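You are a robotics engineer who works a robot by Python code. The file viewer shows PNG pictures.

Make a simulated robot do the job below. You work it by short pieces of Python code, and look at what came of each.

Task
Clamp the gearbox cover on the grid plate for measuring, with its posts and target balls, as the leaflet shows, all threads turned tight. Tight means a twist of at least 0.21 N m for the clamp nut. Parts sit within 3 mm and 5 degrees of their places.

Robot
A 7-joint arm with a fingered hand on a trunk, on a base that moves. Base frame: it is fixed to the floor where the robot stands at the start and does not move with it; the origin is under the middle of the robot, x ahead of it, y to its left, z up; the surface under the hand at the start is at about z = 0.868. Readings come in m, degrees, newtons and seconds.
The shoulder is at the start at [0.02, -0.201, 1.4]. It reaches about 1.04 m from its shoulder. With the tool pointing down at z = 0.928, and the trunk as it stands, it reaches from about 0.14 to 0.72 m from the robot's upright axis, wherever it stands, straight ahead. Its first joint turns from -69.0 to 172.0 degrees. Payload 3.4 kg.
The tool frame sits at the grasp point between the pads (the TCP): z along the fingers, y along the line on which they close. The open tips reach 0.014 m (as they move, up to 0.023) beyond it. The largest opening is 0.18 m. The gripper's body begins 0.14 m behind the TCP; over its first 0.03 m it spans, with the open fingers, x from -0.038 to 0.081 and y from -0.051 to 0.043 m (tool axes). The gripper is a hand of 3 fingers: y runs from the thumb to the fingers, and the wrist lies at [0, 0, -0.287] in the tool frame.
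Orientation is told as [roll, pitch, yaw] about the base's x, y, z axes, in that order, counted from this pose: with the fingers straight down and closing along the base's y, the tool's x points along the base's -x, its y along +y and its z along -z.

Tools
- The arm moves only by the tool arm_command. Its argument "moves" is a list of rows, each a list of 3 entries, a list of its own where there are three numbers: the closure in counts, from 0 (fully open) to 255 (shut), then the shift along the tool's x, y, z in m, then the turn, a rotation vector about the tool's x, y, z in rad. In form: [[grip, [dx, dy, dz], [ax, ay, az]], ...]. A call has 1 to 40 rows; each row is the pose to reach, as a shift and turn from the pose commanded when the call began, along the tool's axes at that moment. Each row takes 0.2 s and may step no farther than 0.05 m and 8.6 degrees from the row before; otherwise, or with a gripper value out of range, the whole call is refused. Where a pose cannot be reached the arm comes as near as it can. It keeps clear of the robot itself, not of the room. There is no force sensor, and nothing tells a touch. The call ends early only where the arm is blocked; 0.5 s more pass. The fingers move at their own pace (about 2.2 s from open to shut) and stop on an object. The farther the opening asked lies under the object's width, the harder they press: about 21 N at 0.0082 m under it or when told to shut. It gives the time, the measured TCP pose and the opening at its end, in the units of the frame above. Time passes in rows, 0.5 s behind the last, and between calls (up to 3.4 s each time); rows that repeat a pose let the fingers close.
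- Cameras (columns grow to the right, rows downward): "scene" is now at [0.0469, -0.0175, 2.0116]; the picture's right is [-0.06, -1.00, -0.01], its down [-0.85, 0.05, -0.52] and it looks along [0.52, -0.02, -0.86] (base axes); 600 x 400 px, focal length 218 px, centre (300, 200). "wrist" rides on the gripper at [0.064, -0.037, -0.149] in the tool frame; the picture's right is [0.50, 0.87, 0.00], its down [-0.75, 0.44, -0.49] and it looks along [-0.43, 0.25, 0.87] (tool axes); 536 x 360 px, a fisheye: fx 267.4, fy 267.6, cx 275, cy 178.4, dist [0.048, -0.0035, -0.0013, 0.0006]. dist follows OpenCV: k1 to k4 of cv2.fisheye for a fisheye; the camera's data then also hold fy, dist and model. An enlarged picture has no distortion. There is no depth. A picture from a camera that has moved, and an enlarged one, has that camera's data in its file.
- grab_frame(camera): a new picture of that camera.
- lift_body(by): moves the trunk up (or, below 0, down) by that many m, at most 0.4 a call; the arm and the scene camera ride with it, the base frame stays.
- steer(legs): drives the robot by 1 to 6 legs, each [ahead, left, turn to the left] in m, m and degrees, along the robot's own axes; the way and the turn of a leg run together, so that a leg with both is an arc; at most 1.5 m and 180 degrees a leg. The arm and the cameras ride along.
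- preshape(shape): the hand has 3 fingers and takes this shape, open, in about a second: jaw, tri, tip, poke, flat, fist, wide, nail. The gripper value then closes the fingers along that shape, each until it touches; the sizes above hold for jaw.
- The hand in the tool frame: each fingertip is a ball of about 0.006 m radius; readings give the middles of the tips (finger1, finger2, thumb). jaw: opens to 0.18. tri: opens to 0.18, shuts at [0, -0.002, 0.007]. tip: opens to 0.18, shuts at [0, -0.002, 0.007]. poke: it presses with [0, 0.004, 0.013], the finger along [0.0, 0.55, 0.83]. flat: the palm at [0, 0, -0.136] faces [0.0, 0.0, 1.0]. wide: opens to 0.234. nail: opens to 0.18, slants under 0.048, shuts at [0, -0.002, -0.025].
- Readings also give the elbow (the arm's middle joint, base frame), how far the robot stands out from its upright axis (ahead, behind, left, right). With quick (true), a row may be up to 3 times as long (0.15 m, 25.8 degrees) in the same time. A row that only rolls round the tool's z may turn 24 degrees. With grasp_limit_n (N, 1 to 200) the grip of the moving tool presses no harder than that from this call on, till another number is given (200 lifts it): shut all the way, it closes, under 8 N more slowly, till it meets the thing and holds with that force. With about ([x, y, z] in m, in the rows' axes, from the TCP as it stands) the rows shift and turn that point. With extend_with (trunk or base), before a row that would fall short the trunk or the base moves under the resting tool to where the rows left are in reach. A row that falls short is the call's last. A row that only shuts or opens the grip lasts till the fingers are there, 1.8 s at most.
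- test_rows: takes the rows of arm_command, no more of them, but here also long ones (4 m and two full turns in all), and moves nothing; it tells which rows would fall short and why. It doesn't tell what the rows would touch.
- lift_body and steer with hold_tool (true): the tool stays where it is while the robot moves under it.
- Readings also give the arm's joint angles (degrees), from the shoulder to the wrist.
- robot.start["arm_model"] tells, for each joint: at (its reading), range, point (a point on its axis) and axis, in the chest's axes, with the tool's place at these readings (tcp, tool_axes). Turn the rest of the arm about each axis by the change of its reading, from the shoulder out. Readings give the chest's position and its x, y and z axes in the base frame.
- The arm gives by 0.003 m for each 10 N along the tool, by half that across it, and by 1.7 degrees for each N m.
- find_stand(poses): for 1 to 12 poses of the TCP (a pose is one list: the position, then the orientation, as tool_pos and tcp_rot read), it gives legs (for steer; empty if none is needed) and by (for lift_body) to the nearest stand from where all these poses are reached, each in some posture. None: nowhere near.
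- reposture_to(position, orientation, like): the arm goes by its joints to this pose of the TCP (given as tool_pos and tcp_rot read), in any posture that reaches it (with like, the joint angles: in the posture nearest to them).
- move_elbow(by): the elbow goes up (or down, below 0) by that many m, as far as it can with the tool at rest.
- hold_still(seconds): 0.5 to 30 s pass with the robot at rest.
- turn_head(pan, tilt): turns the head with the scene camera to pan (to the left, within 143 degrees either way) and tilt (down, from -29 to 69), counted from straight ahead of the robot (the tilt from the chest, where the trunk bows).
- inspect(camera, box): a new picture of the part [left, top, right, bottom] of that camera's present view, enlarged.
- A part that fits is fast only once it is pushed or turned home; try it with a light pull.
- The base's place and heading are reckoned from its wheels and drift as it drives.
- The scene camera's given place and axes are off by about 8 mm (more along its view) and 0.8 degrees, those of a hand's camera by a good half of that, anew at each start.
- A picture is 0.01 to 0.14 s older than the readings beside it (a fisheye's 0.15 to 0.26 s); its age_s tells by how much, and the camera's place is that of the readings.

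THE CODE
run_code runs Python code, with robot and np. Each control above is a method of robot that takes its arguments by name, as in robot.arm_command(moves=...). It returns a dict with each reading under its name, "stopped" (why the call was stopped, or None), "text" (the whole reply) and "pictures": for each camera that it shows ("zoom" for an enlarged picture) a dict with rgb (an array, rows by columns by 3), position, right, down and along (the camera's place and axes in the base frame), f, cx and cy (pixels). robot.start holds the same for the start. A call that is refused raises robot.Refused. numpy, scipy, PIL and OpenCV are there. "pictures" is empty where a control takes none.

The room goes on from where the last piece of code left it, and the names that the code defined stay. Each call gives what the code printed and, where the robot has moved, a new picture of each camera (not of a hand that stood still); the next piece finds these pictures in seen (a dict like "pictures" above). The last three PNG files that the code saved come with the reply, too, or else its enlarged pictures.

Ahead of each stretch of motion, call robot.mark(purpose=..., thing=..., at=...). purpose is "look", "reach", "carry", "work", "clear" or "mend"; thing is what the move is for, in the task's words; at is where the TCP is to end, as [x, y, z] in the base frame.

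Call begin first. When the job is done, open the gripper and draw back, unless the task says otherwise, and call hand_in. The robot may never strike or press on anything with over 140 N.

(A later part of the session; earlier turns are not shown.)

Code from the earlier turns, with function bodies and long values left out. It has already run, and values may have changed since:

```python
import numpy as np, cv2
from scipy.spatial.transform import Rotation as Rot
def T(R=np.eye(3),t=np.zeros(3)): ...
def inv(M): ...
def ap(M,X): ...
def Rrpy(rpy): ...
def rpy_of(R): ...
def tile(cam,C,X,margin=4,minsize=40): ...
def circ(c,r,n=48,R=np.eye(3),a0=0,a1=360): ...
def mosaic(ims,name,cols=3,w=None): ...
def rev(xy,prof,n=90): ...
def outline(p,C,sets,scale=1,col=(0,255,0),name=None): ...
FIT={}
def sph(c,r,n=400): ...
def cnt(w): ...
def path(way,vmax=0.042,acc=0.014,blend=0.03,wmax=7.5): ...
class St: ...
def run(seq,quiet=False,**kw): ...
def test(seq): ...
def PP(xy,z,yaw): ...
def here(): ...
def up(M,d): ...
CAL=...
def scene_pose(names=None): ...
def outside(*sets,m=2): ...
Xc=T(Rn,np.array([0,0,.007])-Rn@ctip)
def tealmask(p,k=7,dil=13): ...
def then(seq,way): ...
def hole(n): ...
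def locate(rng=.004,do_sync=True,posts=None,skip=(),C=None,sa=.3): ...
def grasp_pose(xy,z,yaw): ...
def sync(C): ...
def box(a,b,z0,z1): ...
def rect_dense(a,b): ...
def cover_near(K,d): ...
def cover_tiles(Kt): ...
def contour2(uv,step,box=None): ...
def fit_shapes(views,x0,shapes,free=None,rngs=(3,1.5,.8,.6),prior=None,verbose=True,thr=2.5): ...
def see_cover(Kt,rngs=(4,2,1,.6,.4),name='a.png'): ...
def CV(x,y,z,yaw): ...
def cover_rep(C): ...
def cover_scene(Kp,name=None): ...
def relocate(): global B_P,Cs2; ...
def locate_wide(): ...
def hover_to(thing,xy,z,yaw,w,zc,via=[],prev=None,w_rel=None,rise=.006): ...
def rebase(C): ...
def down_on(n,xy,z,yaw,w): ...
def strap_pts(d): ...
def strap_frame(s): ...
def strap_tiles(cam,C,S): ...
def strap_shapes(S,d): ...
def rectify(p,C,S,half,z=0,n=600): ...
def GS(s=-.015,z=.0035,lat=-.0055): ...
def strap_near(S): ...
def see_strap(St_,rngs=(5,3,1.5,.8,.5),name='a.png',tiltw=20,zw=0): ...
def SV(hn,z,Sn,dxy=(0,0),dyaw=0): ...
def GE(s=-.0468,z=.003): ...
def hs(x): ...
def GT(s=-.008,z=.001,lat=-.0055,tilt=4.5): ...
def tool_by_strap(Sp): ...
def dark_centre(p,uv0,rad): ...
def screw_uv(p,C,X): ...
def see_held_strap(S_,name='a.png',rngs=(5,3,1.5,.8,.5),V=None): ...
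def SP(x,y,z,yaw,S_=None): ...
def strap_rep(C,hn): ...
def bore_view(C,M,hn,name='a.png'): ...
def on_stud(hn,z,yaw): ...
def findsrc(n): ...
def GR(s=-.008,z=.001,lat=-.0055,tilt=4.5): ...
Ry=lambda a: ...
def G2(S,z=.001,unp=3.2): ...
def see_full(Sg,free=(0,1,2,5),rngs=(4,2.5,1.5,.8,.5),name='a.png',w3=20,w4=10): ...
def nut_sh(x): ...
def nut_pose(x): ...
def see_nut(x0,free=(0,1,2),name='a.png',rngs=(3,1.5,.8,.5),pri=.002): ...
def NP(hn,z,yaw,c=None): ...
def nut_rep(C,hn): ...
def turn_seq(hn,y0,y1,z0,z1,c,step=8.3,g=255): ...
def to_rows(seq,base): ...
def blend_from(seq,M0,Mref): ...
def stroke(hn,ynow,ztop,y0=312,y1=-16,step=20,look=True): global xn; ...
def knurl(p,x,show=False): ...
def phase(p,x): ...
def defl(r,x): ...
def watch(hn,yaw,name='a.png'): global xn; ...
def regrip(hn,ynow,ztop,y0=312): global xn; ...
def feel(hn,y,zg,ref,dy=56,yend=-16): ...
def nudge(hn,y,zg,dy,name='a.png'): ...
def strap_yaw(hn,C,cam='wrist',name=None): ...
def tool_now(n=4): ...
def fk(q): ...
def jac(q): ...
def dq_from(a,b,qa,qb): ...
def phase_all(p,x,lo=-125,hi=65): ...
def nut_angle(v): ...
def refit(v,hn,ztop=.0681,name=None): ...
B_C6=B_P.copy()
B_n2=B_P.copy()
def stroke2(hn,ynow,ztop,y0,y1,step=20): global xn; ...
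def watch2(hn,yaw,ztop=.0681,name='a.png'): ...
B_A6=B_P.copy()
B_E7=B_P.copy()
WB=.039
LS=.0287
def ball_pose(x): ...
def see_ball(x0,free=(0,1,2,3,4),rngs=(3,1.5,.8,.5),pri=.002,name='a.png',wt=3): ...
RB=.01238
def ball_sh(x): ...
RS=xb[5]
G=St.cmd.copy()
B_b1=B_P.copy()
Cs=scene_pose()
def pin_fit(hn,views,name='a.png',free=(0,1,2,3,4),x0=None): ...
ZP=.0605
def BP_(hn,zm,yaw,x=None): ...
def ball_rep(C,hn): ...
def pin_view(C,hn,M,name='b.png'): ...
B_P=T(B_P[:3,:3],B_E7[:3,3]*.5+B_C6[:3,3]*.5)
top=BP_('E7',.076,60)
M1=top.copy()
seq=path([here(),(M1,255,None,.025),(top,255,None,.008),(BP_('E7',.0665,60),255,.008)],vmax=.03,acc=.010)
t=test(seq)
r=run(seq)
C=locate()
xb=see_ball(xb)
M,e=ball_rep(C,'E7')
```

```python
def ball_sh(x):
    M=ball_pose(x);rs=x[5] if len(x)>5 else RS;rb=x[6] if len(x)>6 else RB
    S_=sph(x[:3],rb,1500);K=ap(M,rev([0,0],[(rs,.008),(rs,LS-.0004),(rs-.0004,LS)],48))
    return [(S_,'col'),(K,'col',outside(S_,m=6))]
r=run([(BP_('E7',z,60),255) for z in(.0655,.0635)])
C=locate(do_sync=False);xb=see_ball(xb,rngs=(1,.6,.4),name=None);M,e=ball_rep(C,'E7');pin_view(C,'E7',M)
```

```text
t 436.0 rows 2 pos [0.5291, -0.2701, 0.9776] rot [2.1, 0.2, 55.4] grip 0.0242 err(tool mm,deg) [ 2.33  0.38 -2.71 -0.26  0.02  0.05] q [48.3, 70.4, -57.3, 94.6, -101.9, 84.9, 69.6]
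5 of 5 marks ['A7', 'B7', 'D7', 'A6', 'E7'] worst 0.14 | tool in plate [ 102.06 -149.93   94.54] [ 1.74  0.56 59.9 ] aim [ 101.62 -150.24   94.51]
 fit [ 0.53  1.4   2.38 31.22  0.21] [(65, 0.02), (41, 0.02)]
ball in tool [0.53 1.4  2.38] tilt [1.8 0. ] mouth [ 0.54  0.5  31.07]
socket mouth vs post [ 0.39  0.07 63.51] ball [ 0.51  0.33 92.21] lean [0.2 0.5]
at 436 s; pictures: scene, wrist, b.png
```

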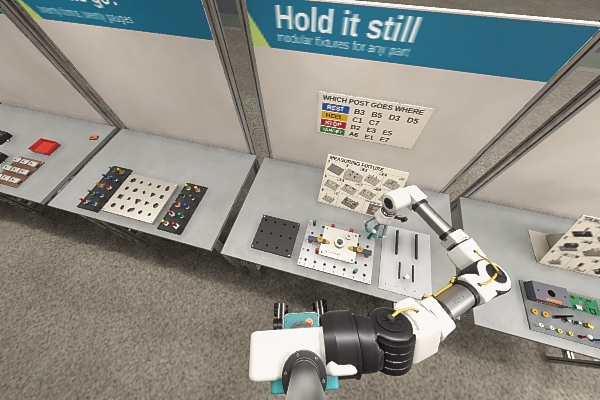

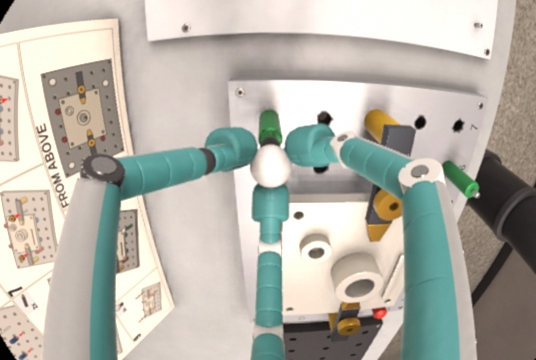

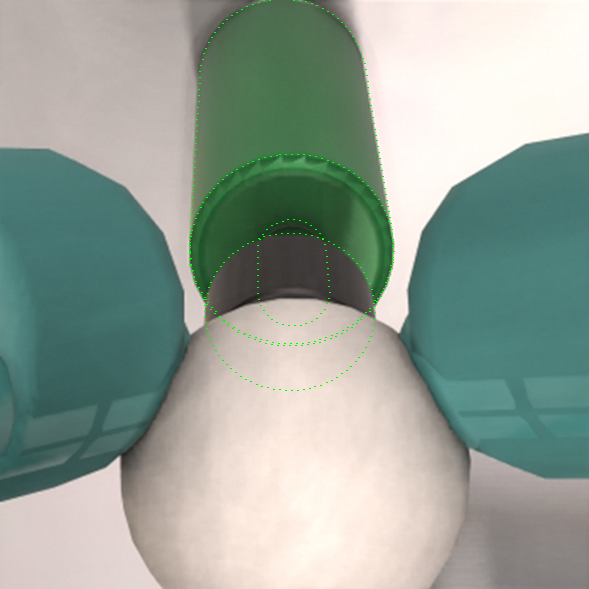

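```python
B_P=B_P@T(t=[-.0003,0,0]);xb0=xb.copy()
robot.mark(purpose='work',thing='target ball',at=BP_('E7',.05,60)[:3,3].tolist())
r=run([(BP_('E7',z,60,xb0),255) for z in(.062,.060,.0575,.055,.0525,.050,.0485)]);print(r['fingertips'])
C=locate(do_sync=False);xb=see_ball(xb,rngs=(2,1,.6,.4),name=None);M,e=ball_rep(C,'E7');pin_view(C,'E7',M)
```

```text
t 437.7 rows 7 pos [0.5291, -0.2696, 0.9645] rot [2.1, 0.1, 55.4] grip 0.0244 err(tool mm,deg) [ 1.68  0.41 -4.59 -0.31  0.11  0.05] q [47.3, 70.0, -57.6, 93.9, -102.5, 83.4, 69.4]
[[0.0133, 0.0093, 0.0052], [-0.0135, 0.0093, 0.0057], [0.0012, -0.0134, 0.005]]
5 of 5 marks ['A7', 'B7', 'D6', 'A6', 'E7'] worst 0.08 | tool in plate [ 101.62 -150.17   81.51] [ 1.74  0.42 59.86] aim [ 101.54 -150.28   79.54]
 fit [ 0.68  1.5   1.49 53.26 52.54] [(68, 0.01), (42, 0.08)]
ball in tool [0.68 1.5  1.49] tilt [3.1 3. ] mouth [ 2.18 -0.03 30.11]
socket mouth vs post [-0.35 -1.8  51.43] ball [-0.06  0.01 80.07] lean [0.6 3.6]
at 438 s; pictures: scene, wrist, b.png
```

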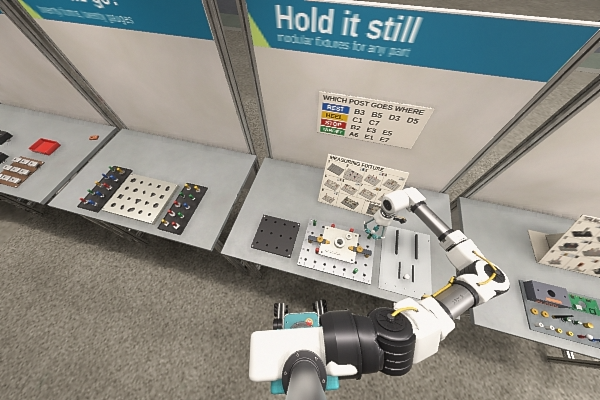

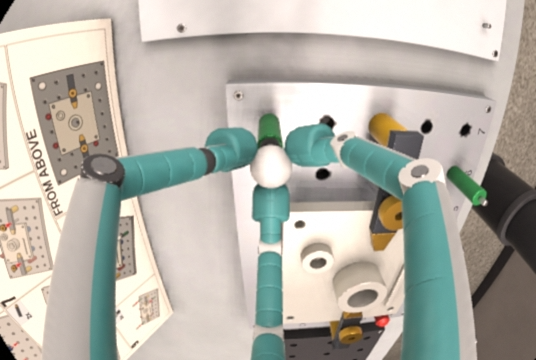

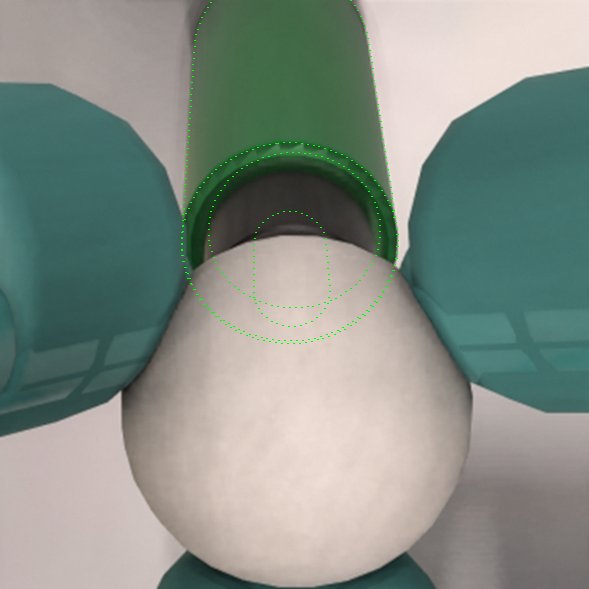

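```python
def ball_watch(hn,name='b.png'):
    global xb
    import io,contextlib
    with contextlib.redirect_stdout(io.StringIO()):
        C=locate(do_sync=False);Mt=C@inv(Xc);Rv=Rot.from_matrix(Mt[:3,:3].T@Rrpy([0,0,rpy_of(Mt[:3,:3])[2]])).as_rotvec()
        xb=see_ball([*xb[:3],Rv[0],Rv[1]],free=(0,1,2),rngs=(2,1,.6,.4),name=None,pri=.003)
    c=ap(Mt,xb[:3])-hole(hn);print('ball centre',(c*1e3).round(2),'in tool',(xb[:3]*1e3).round(2),'tool z',round(Mt[2,3]*1e3,2),'aim',round((inv(B_P)@St.cmd)[2,3]*1e3,2),'read',St.r['tool_pos'][2],'tips z',np.array(St.r['fingertips'])[:,2])
    if name: pin_view(C,hn,Mt@ball_pose(xb),name)
    return c
_bs=ball_sh
def ball_only(x): return [(sph(x[:3],RB,1500),'col')]
ball_sh=ball_only
c=ball_watch('E7','a.png')
r=run([(BP_('E7',z,60,xb0),255) for z in(.0465,.0445)],quiet=True)
c=ball_watch('E7')
```

```text
ball centre [-0.06  0.01 80.05] in tool [0.67 1.51 1.51] tool z 81.51 aim 79.54 read 0.9645 tips z [0.0052 0.0057 0.005 ]
ball centre [ 0.03  0.11 79.77] in tool [0.73 1.5  1.12] tool z 80.84 aim 75.54 read 0.9632 tips z [0.0052 0.0052 0.005 ]
at 438 s; pictures: scene, wrist, a.png, b.png
```

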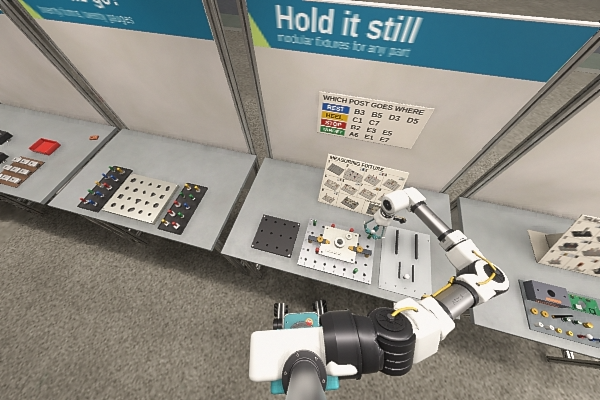

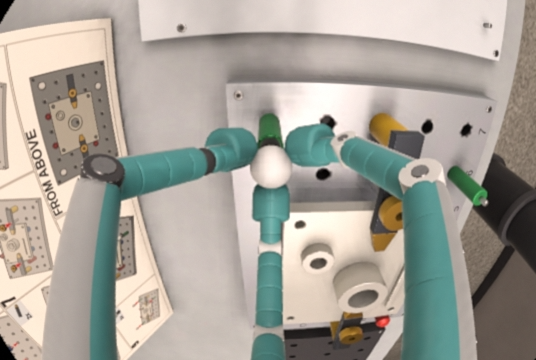

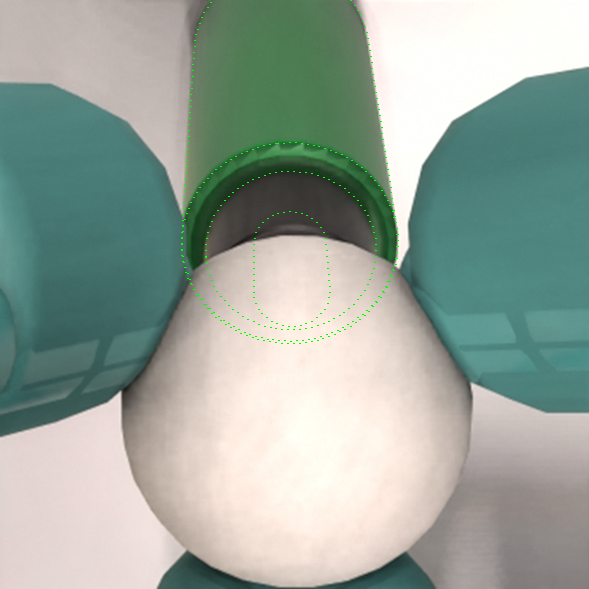

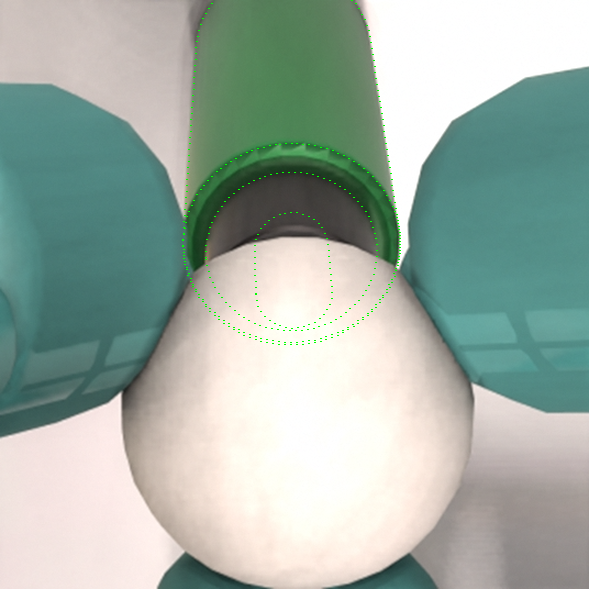

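```python
C=locate(do_sync=False);h=hole('E7')
p=tile('wrist',C,rev(h[:2],[(.010,.048),(.010,.052)],12),minsize=24,margin=0)
q=dict(p);q['rgb']=(255*np.clip(p['rgb']/160.,0,1)**.7).astype(np.uint8)
im=outline(q,C,[circ(h+[0,0,.05],.007,60),circ(h+[0,0,.05],.0082,60)],scale=1.2);im0=outline(q,C,[],scale=1.2)
mosaic([im0,im],'a.png',cols=2)
Cs=scene_pose()
def ball_on(hn,views,name='b.png',free=(0,1,2,3)):
    "lean of the post (top offset x,y), its shoulder height, and the ball centre's height over the shoulder"
    h=hole(hn)
    def sh(x):
        ax=np.array([x[0],x[1],.05]);R=Rot.align_vectors([ax/np.linalg.norm(ax)],[[0,0,1]])[0].as_matrix();M=T(R,h+[0,0,x[2]-.05])
        Bd=ap(M,rev([0,0],[(.00892,0),(.00892,.0493),(.0082,.05)],48));Sx=sph(ap(M,[0,0,.05+x[3]]),RB,1200);K=ap(M,rev([0,0],[(RS,.05+x[3]-LS),(RS,.05+x[3]-.013)],36))
        o1,o2=outside(Sx,m=4),outside(K,m=4)
        return [(Bd,'green',lambda *a:o1(*a)&o2(*a)),(Sx,'col')]
    V=[(tealmask(tile(cam,c,rev(h[:2],[(.013,-.003),(.015,.093)],12),minsize=30),5,11),c) for cam,c in views]
    x=fit_shapes(V,[0,0,.05,LS],sh,free=free,rngs=(2,1.2,.8,.5),thr=1.5)
    if name: mosaic([outline(p,c,sh(x)) for p,c in V],name,cols=len(V),w=600)
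    return x
ball_on('E7',[('wrist',C),('scene',Cs)])
```

```text
5 of 5 marks ['A7', 'B7', 'D6', 'A6', 'E7'] worst 0.07 | tool in plate [ 101.73 -150.02   80.84] [ 1.7   0.33 59.81] aim [ 101.54 -150.28   75.54]
scene 15 0.09 [-0.7  -1.    0.54  0.02 -0.07  0.02]
 fit [ 0.02  0.06 51.3  28.5 ] [(106, 0.15), (72, 0.02), (92, 0.16), (39, 0.04)]
at 438 s; pictures: a.png, b.png
```

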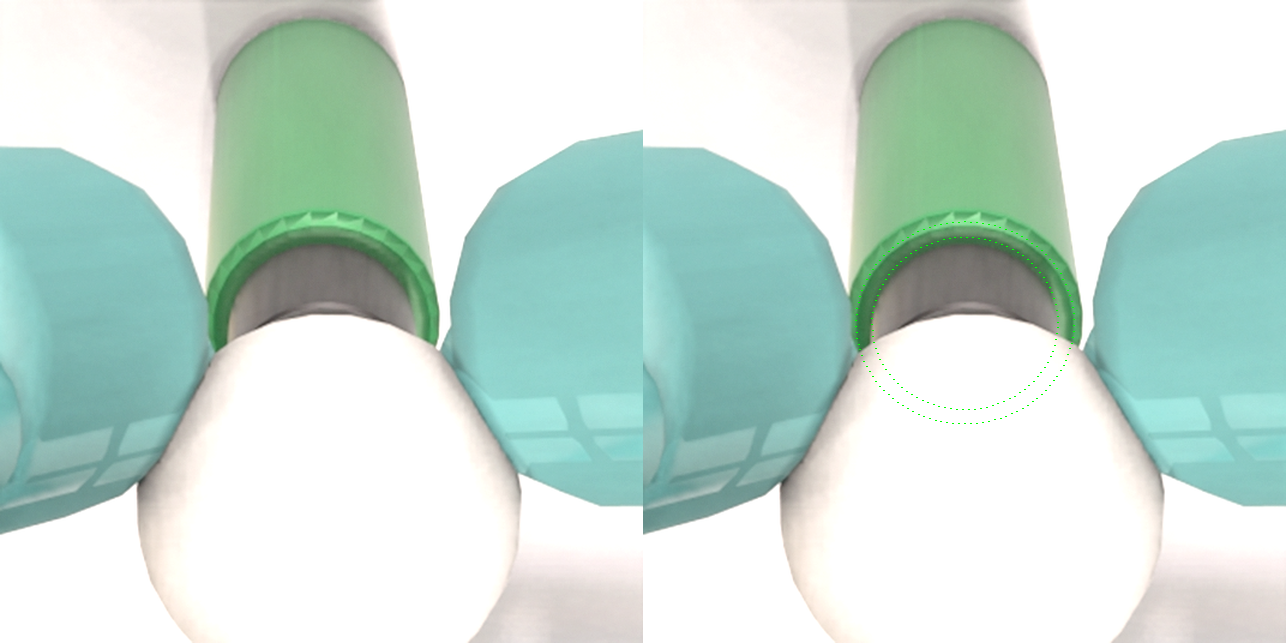

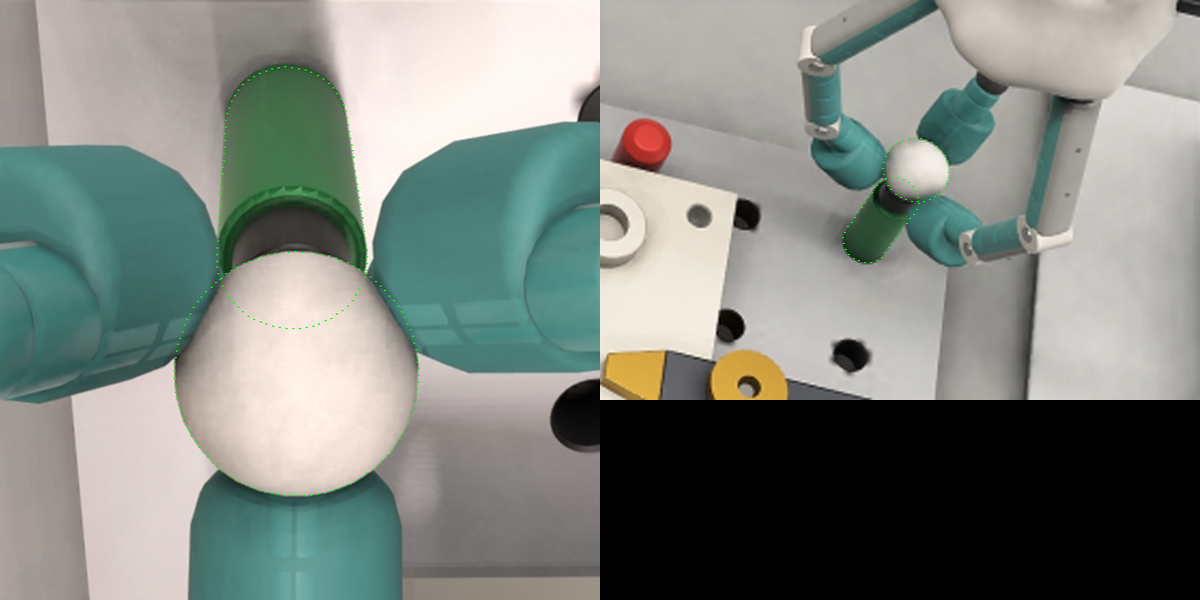

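```python
r=run([(BP_('E7',z,60,xb0),255) for z in(.043,.0415)],quiet=True)
c=ball_watch('E7')
```

```text
ball centre [ 0.3   0.31 79.63] in tool [0.7  1.52 0.5 ] tool z 80.07 aim 72.54 read 0.9627 tips z [0.0052 0.0052 0.005 ]
at 439 s; pictures: scene, wrist, b.png
```

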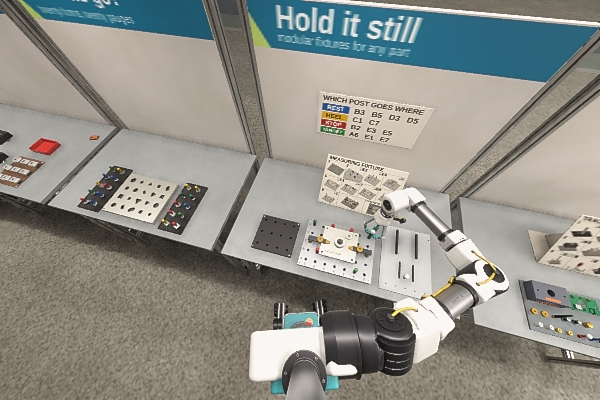

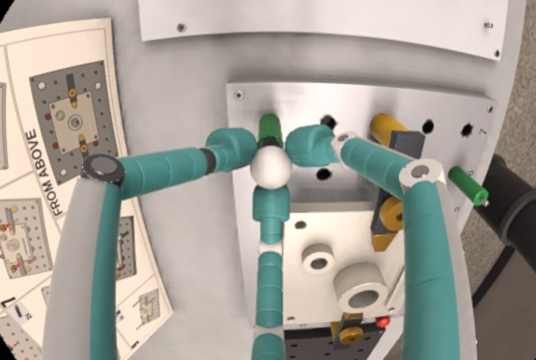

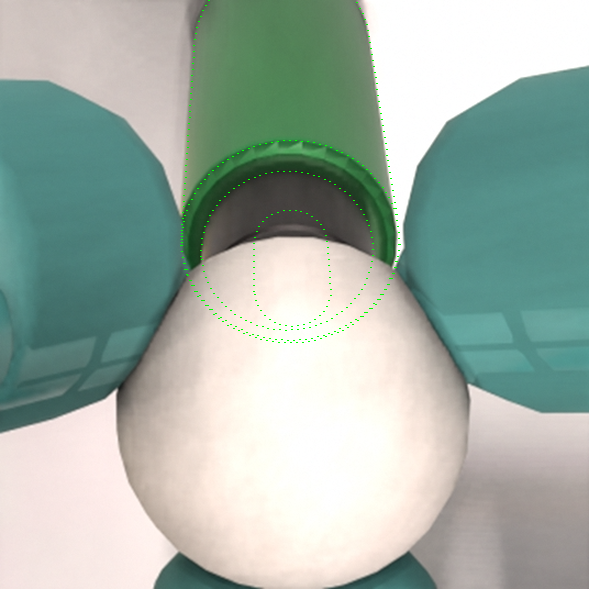

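```python
r=run([(BP_('E7',z,60,xb0),255) for z in(.047,.052,.054)],quiet=True)
c=ball_watch('E7','a.png')
C=CAL[-1]['C'];x=ball_on('E7',[('wrist',C),('scene',scene_pose())])
```

```text
ball centre [ 0.16 -0.71 81.03] in tool [0.67 1.03 1.77] tool z 82.77 aim 85.04 read 0.9657 tips z [0.0058 0.0059 0.005 ]
scene 15 0.11 [-1.62 -0.59  0.38  0.03 -0.03  0.  ]
 fit [ 0.1  -0.45 52.66 28.49] [(104, 0.14), (71, 0.03), (98, 0.22), (42, 0.25)]
at 440 s; pictures: scene, wrist, a.png, b.png
```

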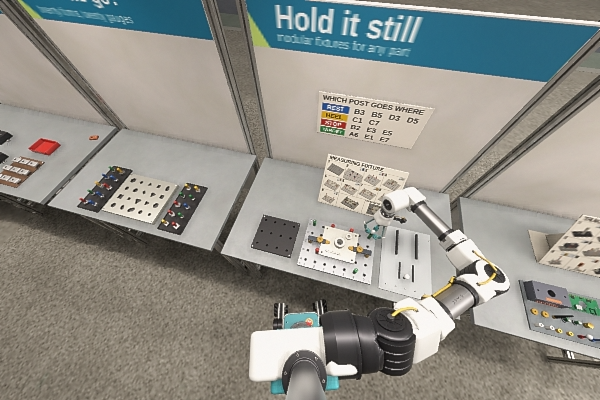

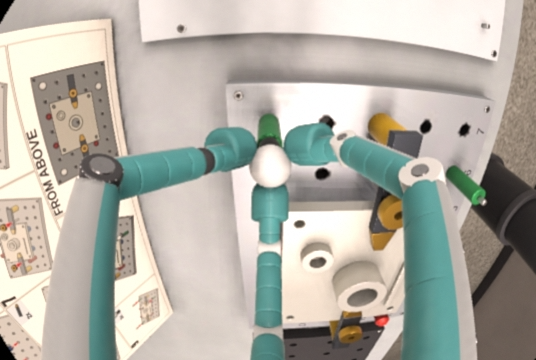

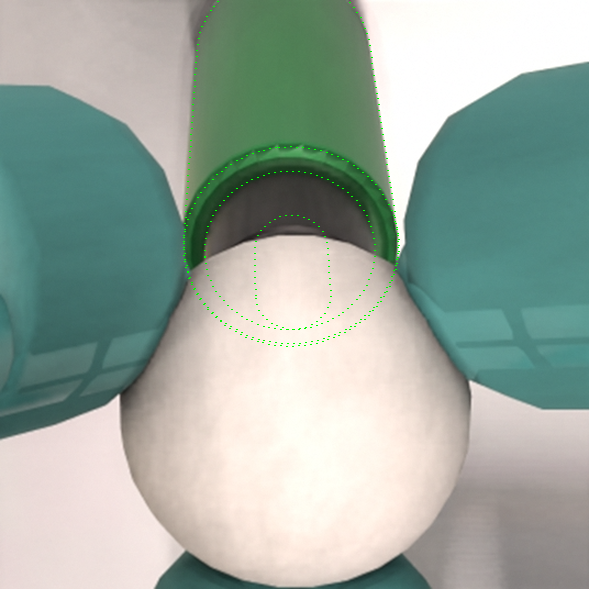

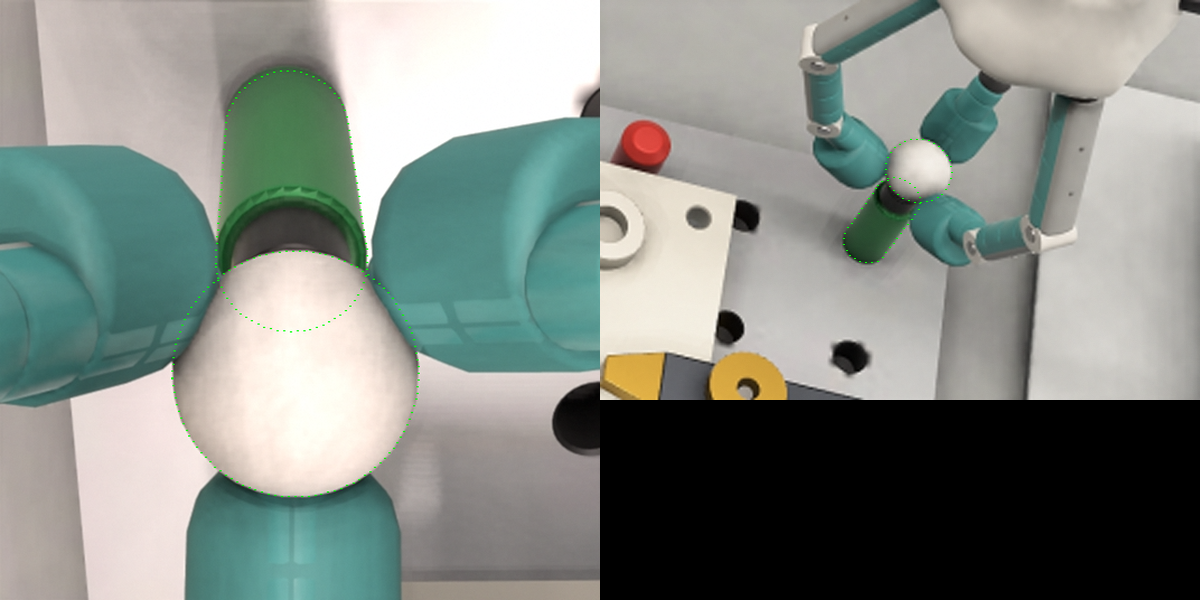

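```python
r=run([(BP_('E7',z,60,xb0),255) for z in(.051,.048,.046)],quiet=True)
c=ball_watch('E7',None);assert c[2]<.0802
b2=FIT['ball2'][:3].copy()
s=[(up(St.cmd,.0035),255),(up(St.cmd,.0035),cnt(WB))];M0_=s[-1][0]
robot.mark(purpose='clear',thing='target ball',at=up(M0_,.03)[:3,3].tolist())
B_E7b=B_P.copy();B_P=T(B_P[:3,:3],(B_b1[:3,3]+B_n2[:3,3])/2)
seq=then(s,[(up(M0_,.016),cnt(WB),.016,0),(up(M0_,.036),cnt(WB),None,.012),(grasp_pose(b2[:2],.085,32),cnt(WB),None,.02),(grasp_pose(b2[:2],.052,30),cnt(WB),.02)])
t=test(seq);assert 'every row' in t['text']
run(seq[:2],quiet=True)
robot.mark(purpose='reach',thing='target ball',at=grasp_pose(b2[:2],.022,30)[:3,3].tolist())
r=run(seq[2:]);print(r['fingertips'])
ball_sh=_bs
C=locate(do_sync=False);Mt=C@inv(Xc) if C is not None else inv(B_P)@St.cmd
xb=see_ball([*ap(inv(Mt),b2),0,0],rngs=(5,3,1.5,.8,.5),pri=.003);print(ap(Mt,xb[:3])*1e3)
ball_on('E7',[('scene',scene_pose())],free=(2,3))
```

```text
ball centre [ 0.32 -0.08 80.19] in tool [0.8  1.41 0.84] tool z 80.98 aim 77.04 read 0.964 tips z [0.0064 0.0059 0.005 ]
14 rows: every row is in reach
fingertips at the last pose, as now bent (base frame): [[0.338, -0.448, 0.929], [0.363, -0.436, 0.929], [0.36, -0.463, 0.93]]
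t 446.0 rows 12 pos [0.354, -0.4505, 0.935] rot [0.2, 0.2, 25.3] grip 0.038 err(tool mm,deg) [ 1.7  -0.96 -2.83 -0.2   0.2   0.15] q [31.3, 106.0, -73.1, 109.6, -89.6, 47.7, 84.8]
[[0.0224, 0.0131, 0.0072], [-0.0227, 0.0127, 0.0074], [-0.0003, -0.0244, 0.0073]]
5 of 5 marks ['B6', 'A7', 'B7', 'D6', 'C7'] worst 0.07 | tool in plate [ -58.83 -345.09   50.97] [ 0.22  0.29 29.81] aim [ -58.61 -345.36   52.  ]
 fit [ 0.32 -0.86 35.58  2.98 -4.25] [(139, 0.02), (31, 0.01)]
ball in tool [ 0.32 -0.86 35.58] tilt [ 0.2 -0.2] mouth [ 0.2  -0.95 64.28]
[ -58.9    -345.9703   15.3917]
scene 15 0.09 [-3.23 -0.36  0.75  0.05 -0.01  0.  ]
 fit [ 0.    0.   51.77 28.  ] [(125, 0.3), (137, 0.1)]
at 446 s; pictures: scene, wrist, a.png, b.png
```

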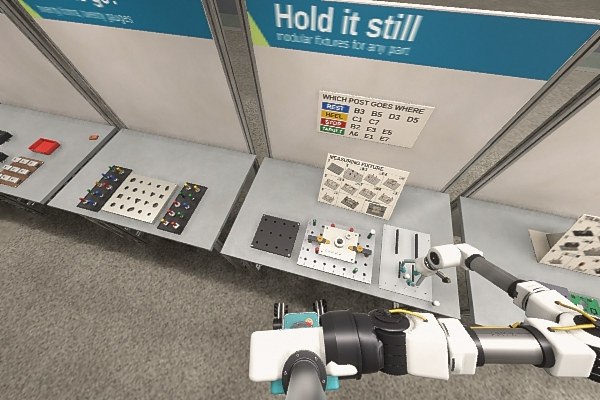

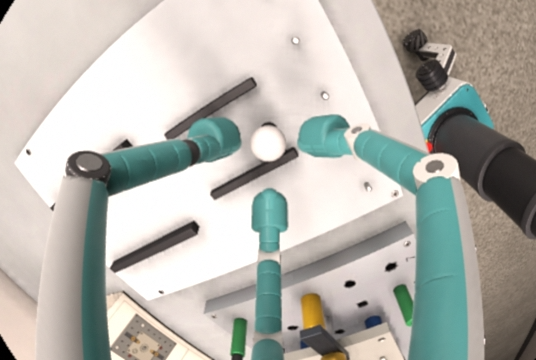

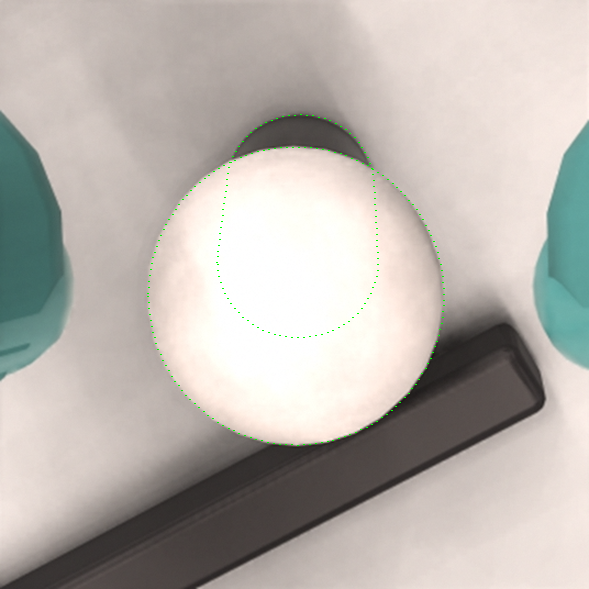

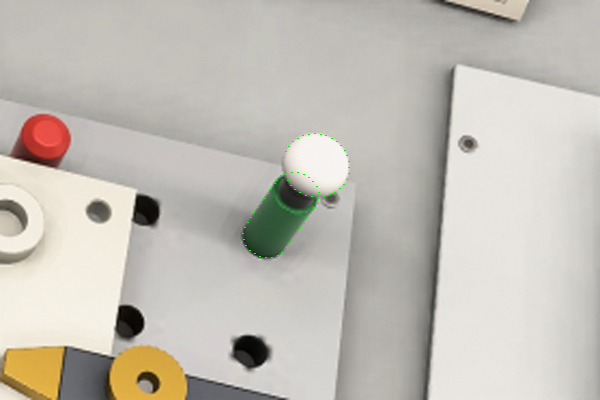

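```python
def take_ball(yaw):
    global xb
    G=St.cmd@T(t=xb[:3]-[.0003,0,.0068]);G=T(PP([0,0],0,yaw)[:3,:3],G[:3,3]);D=St.cmd[2,3]-G[2,3]
    r=run([(up(G,D*f),cnt(WB)) for f in (.85,.56,.27,.07,0)])
    xb=see_ball([.0003,0,.0068,0,0],rngs=(4,2,1,.5),pri=.003,name='b.png')
    assert np.hypot(*xb[:2])<.004 and abs(xb[2]-.007)<.005
    d=xb[:3]-[.0003,0,.0068];d*=[1,1,.6];d[abs(d)<.0007]=0;G=G@T(t=d)
    r=run(([(G,cnt(WB))] if d.any() else [])+[(G,255)]);print(r['fingertips'])
    return G
G=take_ball(30)
robot.mark(purpose='carry',thing='target ball',at=PP(hole('A6'),.082,30)[:3,3].tolist())
r=run([(up(G,d),255) for d in (.003,.009,.019,.033)]);print(r['fingertips'])
xb=see_ball([.0005,.001,.004,0,0],rngs=(4,2,1,.5),pri=.003)
```

```text
t 447.4 rows 5 pos [0.3556, -0.4523, 0.9057] rot [0.2, 0.3, 25.3] grip 0.038 err(tool mm,deg) [ 1.01 -2.41 -2.31 -0.2   0.3   0.15] q [30.0, 102.8, -74.4, 106.9, -91.5, 45.5, 85.5]
 fit [ 0.87 -0.07  7.66  2.91 -4.15] [(124, 0.02), (37, 0.01)]
ball in tool [ 0.87 -0.07  7.66] tilt [ 0.2 -0.2] mouth [ 0.75 -0.15 36.36]
t 448.9 rows 1 pos [0.3558, -0.452, 0.9057] rot [0.2, 0.3, 25.3] grip 0.0218 err(tool mm,deg) [ 0.7  -2.22 -2.31 -0.2   0.3   0.15] q [30.0, 102.8, -74.3, 106.9, -91.5, 45.5, 85.6]
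[[0.0136, 0.0092, 0.0065], [-0.0135, 0.0087, 0.0071], [-0.0002, -0.0147, 0.0063]]
t 450.2 rows 4 pos [0.3543, -0.452, 0.9399] rot [0.1, 0.3, 25.3] grip 0.0218 err(tool mm,deg) [ 2.05 -1.58 -3.51 -0.1   0.3   0.15] q [33.3, 106.4, -74.2, 109.7, -89.5, 48.5, 84.3]
[[0.0136, 0.0092, 0.0065], [-0.0135, 0.0087, 0.0071], [-0.0002, -0.0147, 0.0063]]
 fit [ 1.5   0.82  5.86 44.7   2.32] [(55, 0.03), (40, 0.02)]
ball in tool [1.5  0.82 5.86] tilt [2.6 0.1] mouth [ 1.57 -0.46 34.53]
at 450 s; pictures: scene, wrist, b.png, a.png
```

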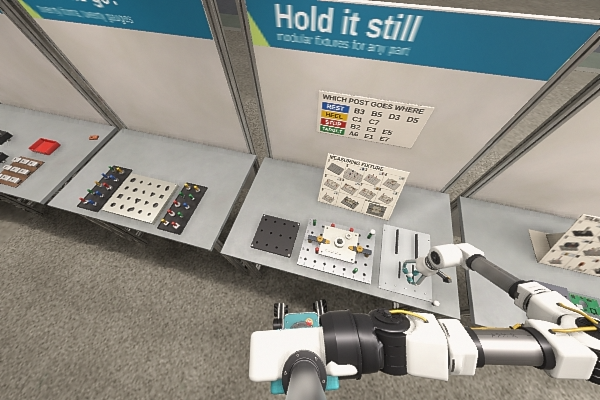

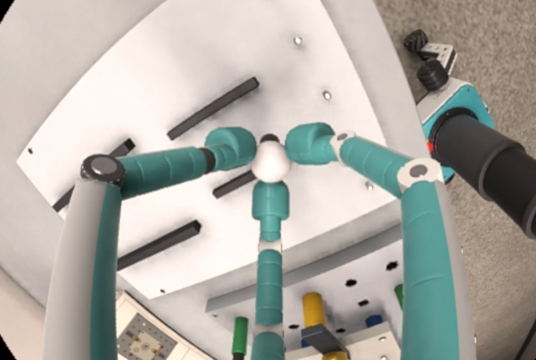

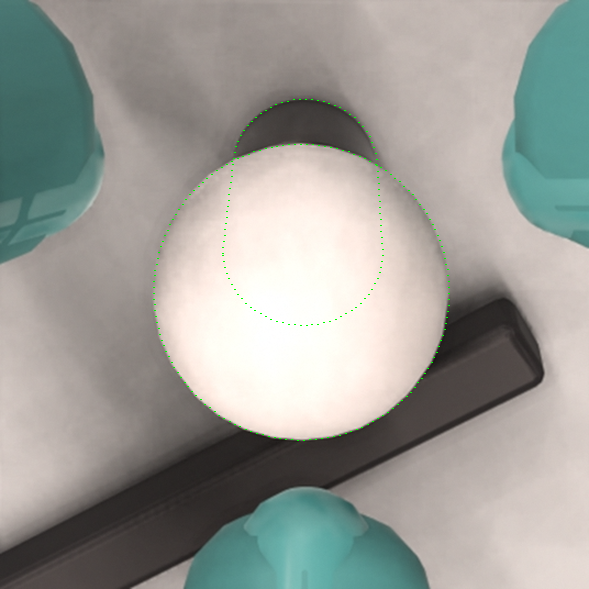

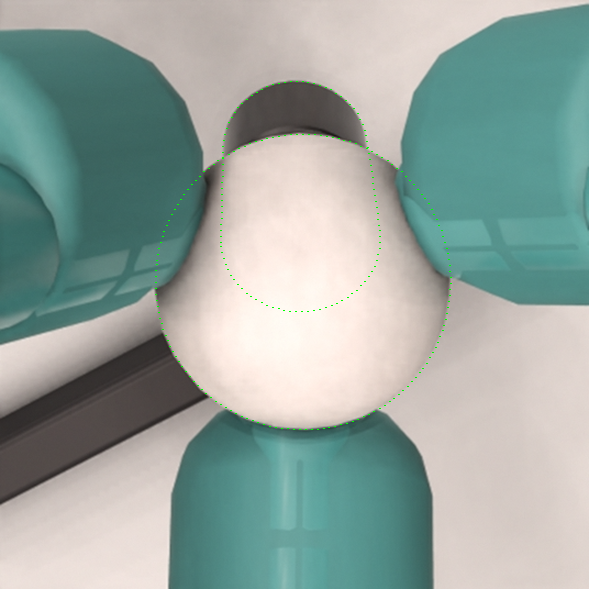

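```python
B_b2=B_P.copy();B_P=B_A6.copy()
def carry_ball(hn,yaw,zc=.078,zh=.0665):
    top=BP_(hn,zc,yaw);M1=T(St.cmd[:3,:3],top[:3,3].copy());dv=top[:2,3]-St.cmd[:2,3];M1[:2,3]=St.cmd[:2,3]+dv/np.linalg.norm(dv)*.03
    seq=path([here(),(M1,255,None,.04),(top,255,None,.010),(BP_(hn,zh,yaw),255,.008)],vmax=.038,acc=.010)
    t=test(seq);assert 'every row' in t['text']
    r=run(seq);print(r['fingertips'])
carry_ball('A6',30)
C=locate(posts=True);xb=see_ball(xb,rngs=(2,1,.6,.4));M,e=ball_rep(C,'A6');pin_view(C,'A6',M)
```

```text
12 rows: every row is in reach
fingertips at the last pose, as now bent (base frame): [[0.316, -0.202, 0.978], [0.341, -0.19, 0.978], [0.339, -0.217, 0.978]]
t 453.7 rows 12 pos [0.3336, -0.2052, 0.985] rot [2.5, 0.2, 25.3] grip 0.0223 err(tool mm,deg) [ 1.33 -2.14 -3.28  0.06  0.33  0.16] q [38.4, 81.2, -58.4, 131.2, -106.6, 78.8, 128.1]
[[0.0136, 0.0092, 0.0065], [-0.0135, 0.0087, 0.0071], [-0.0002, -0.0147, 0.0063]]
6 of 6 marks ['A1', 'A2', 'A3', 'A4', 'A7', 'B7'] worst 0.04 | tool in plate [ -97.97 -100.67  100.83] [ 2.47  0.05 29.76] aim was off by [ 0.2  -0.48 -0.18]
 fit [ 1.64  0.7   5.79 37.1  -1.09] [(70, 0.03), (40, 0.02)]
ball in tool [1.64 0.7  5.79] tilt [ 2.1 -0.1] mouth [ 1.61 -0.36 34.47]
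socket mouth vs post [ 0.05 -0.51 66.38] ball [ 0.13 -0.66 95.08] lean [ 0.2 -0.3]
at 454 s; pictures: scene, wrist, a.png, b.png
```

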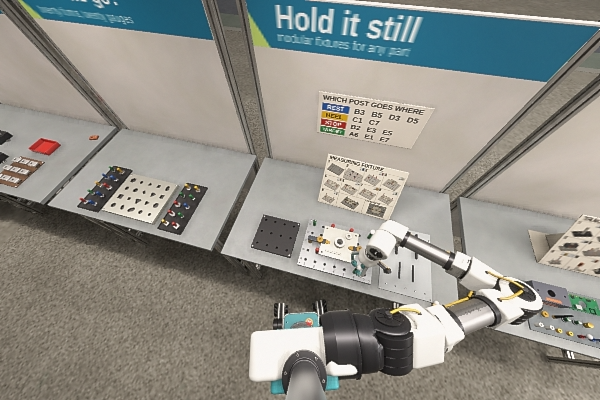

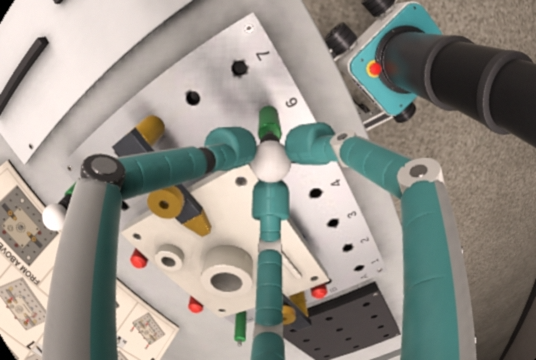

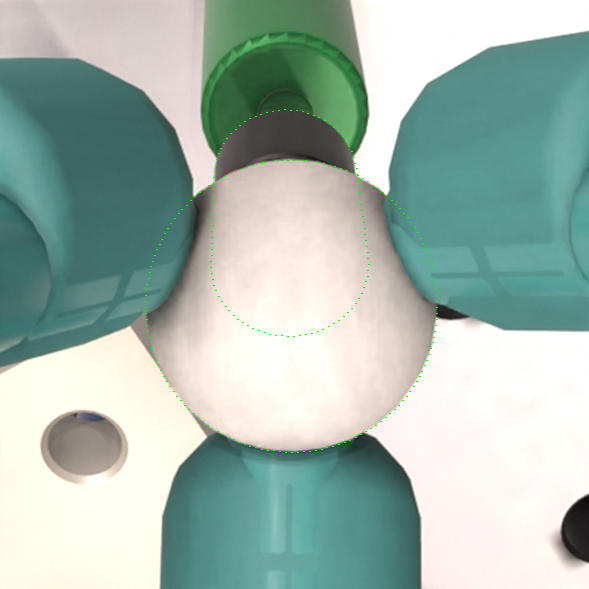

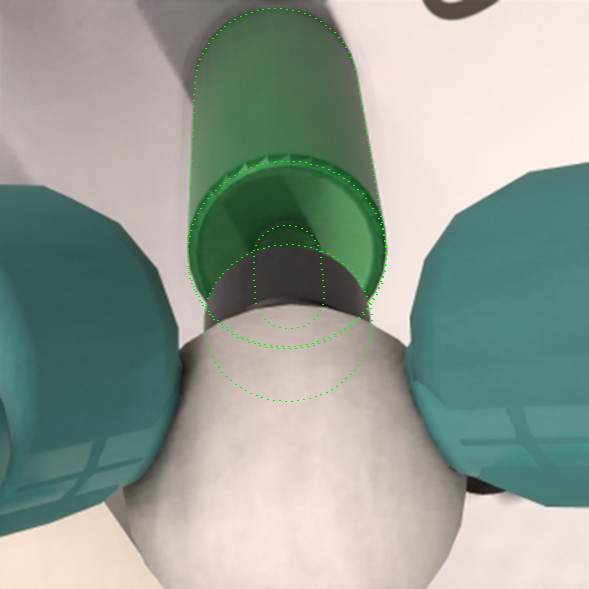

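```python
def push_ball(hn,yaw):
    global xb,B_P,ball_sh,xb0
    r=run([(BP_(hn,z,yaw),255) for z in(.0652,.0635)],quiet=True)
    C=locate(do_sync=False,posts=True);xb=see_ball(xb,rngs=(1,.6,.4),name=None);M,e=ball_rep(C,hn);pin_view(C,hn,M,'a.png')
    if np.hypot(*e[:2])>.0013 : sync(C);return False
    B_P=B_P@T(t=[-e[0]*.7,-e[1]*.7,0]);xb0=xb.copy()
    robot.mark(purpose='work',thing='target ball',at=BP_(hn,.051,yaw)[:3,3].tolist())
    r=run([(BP_(hn,z,yaw,xb0),255) for z in(.062,.060,.0575,.0545,.0515,.0485)],quiet=True)
    ball_sh=ball_only;c=ball_watch(hn,'b.png')
    if c[2]<.083:
        r=run([(BP_(hn,z,yaw,xb0),255) for z in(.0455,.042)],quiet=True);c=ball_watch(hn,'b.png')
    return c
c=push_ball('A6',30)
```

```text
8 of 8 marks  worst 0.18 | tool in plate [-99.06 -99.99  99.37] [ 2.26  0.3  29.78] aim [-98.12 -99.97  97.96]
 fit [ 1.59  0.77  6.   39.13 -1.62] [(71, 0.03), (40, 0.03)]
ball in tool [1.59 0.77 6.  ] tilt [ 2.2 -0.1] mouth [ 1.54 -0.36 34.68]
socket mouth vs post [-1.06  0.03 64.71] ball [-0.96  0.08 93.41] lean [0.2 0.1]
ball centre [-0.01 -0.22 79.61] in tool [1.65 0.39 5.57] tool z 85.15 aim 83.16 read 0.9679 tips z [0.0073 0.0072 0.0063]
ball centre [-0.22 -0.26 79.45] in tool [1.68 0.32 4.37] tool z 83.8 aim 76.66 read 0.9669 tips z [0.0073 0.006  0.0063]
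at 457 s; pictures: scene, wrist, a.png, b.png
```

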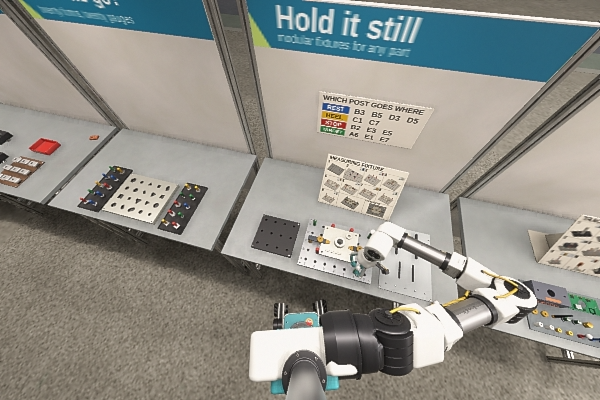

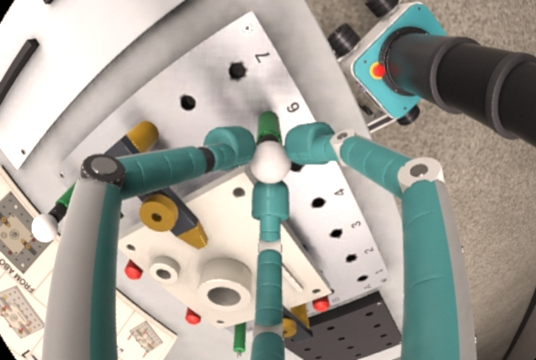

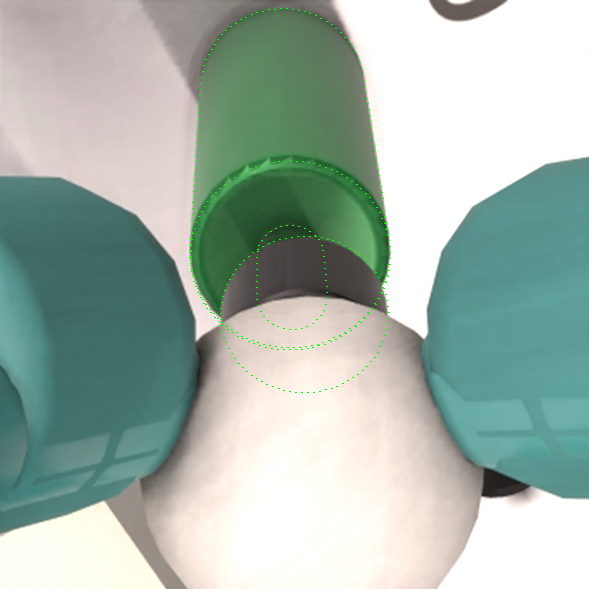

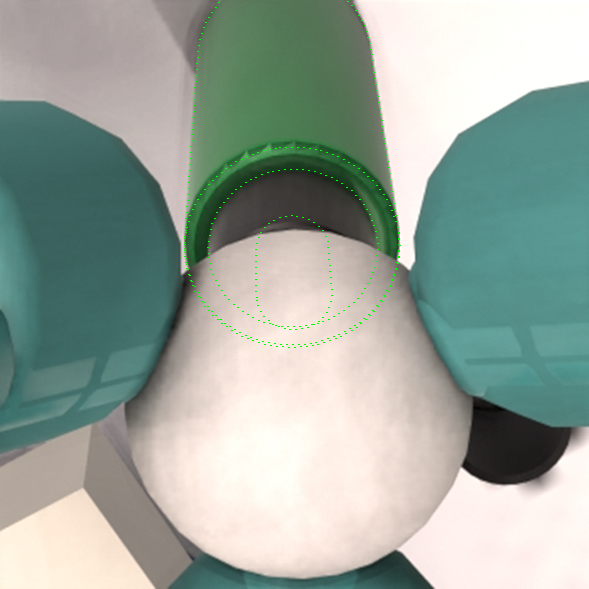

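```python
def pull_check(hn,yaw):
    x0=ball_on(hn,[('wrist',CAL[-1]['C']),('scene',scene_pose())],name=None)
    r=run([(BP_(hn,z,yaw,xb0),255) for z in(.047,.0515,.0535)],quiet=True)
    c=ball_watch(hn,None);x1=ball_on(hn,[('wrist',CAL[-1]['C']),('scene',scene_pose())],name='a.png')
    r=run([(BP_(hn,z,yaw,xb0),255) for z in(.050,.047,.0445)],quiet=True)
    c=ball_watch(hn);return c
c=pull_check('A6',30)
```

```text
scene 12 0.09 [-1.46 -1.18 -0.49 -0.   -0.06  0.02]
 fit [-0.18 -0.19 50.02 29.64] [(114, 0.07), (75, 0.03), (58, 0.36), (59, 0.27)]
ball centre [ 0.02 -0.02 80.73] in tool [1.68 0.68 5.69] tool z 86.38 aim 88.16 read 0.9714 tips z [0.0063 0.0063 0.0063]
scene 12 0.05 [-1.98 -0.02 -0.29  0.04 -0.04  0.01]
 fit [-0.   -0.05 53.49 27.31] [(113, 0.25), (76, 0.03), (56, 0.08), (59, 0.35)]
ball centre [-0.24  0.22 79.61] in tool [1.77 0.67 4.78] tool z 84.35 aim 79.16 read 0.9671 tips z [0.0063 0.0056 0.0063]
at 459 s; pictures: scene, wrist, a.png, b.png
```

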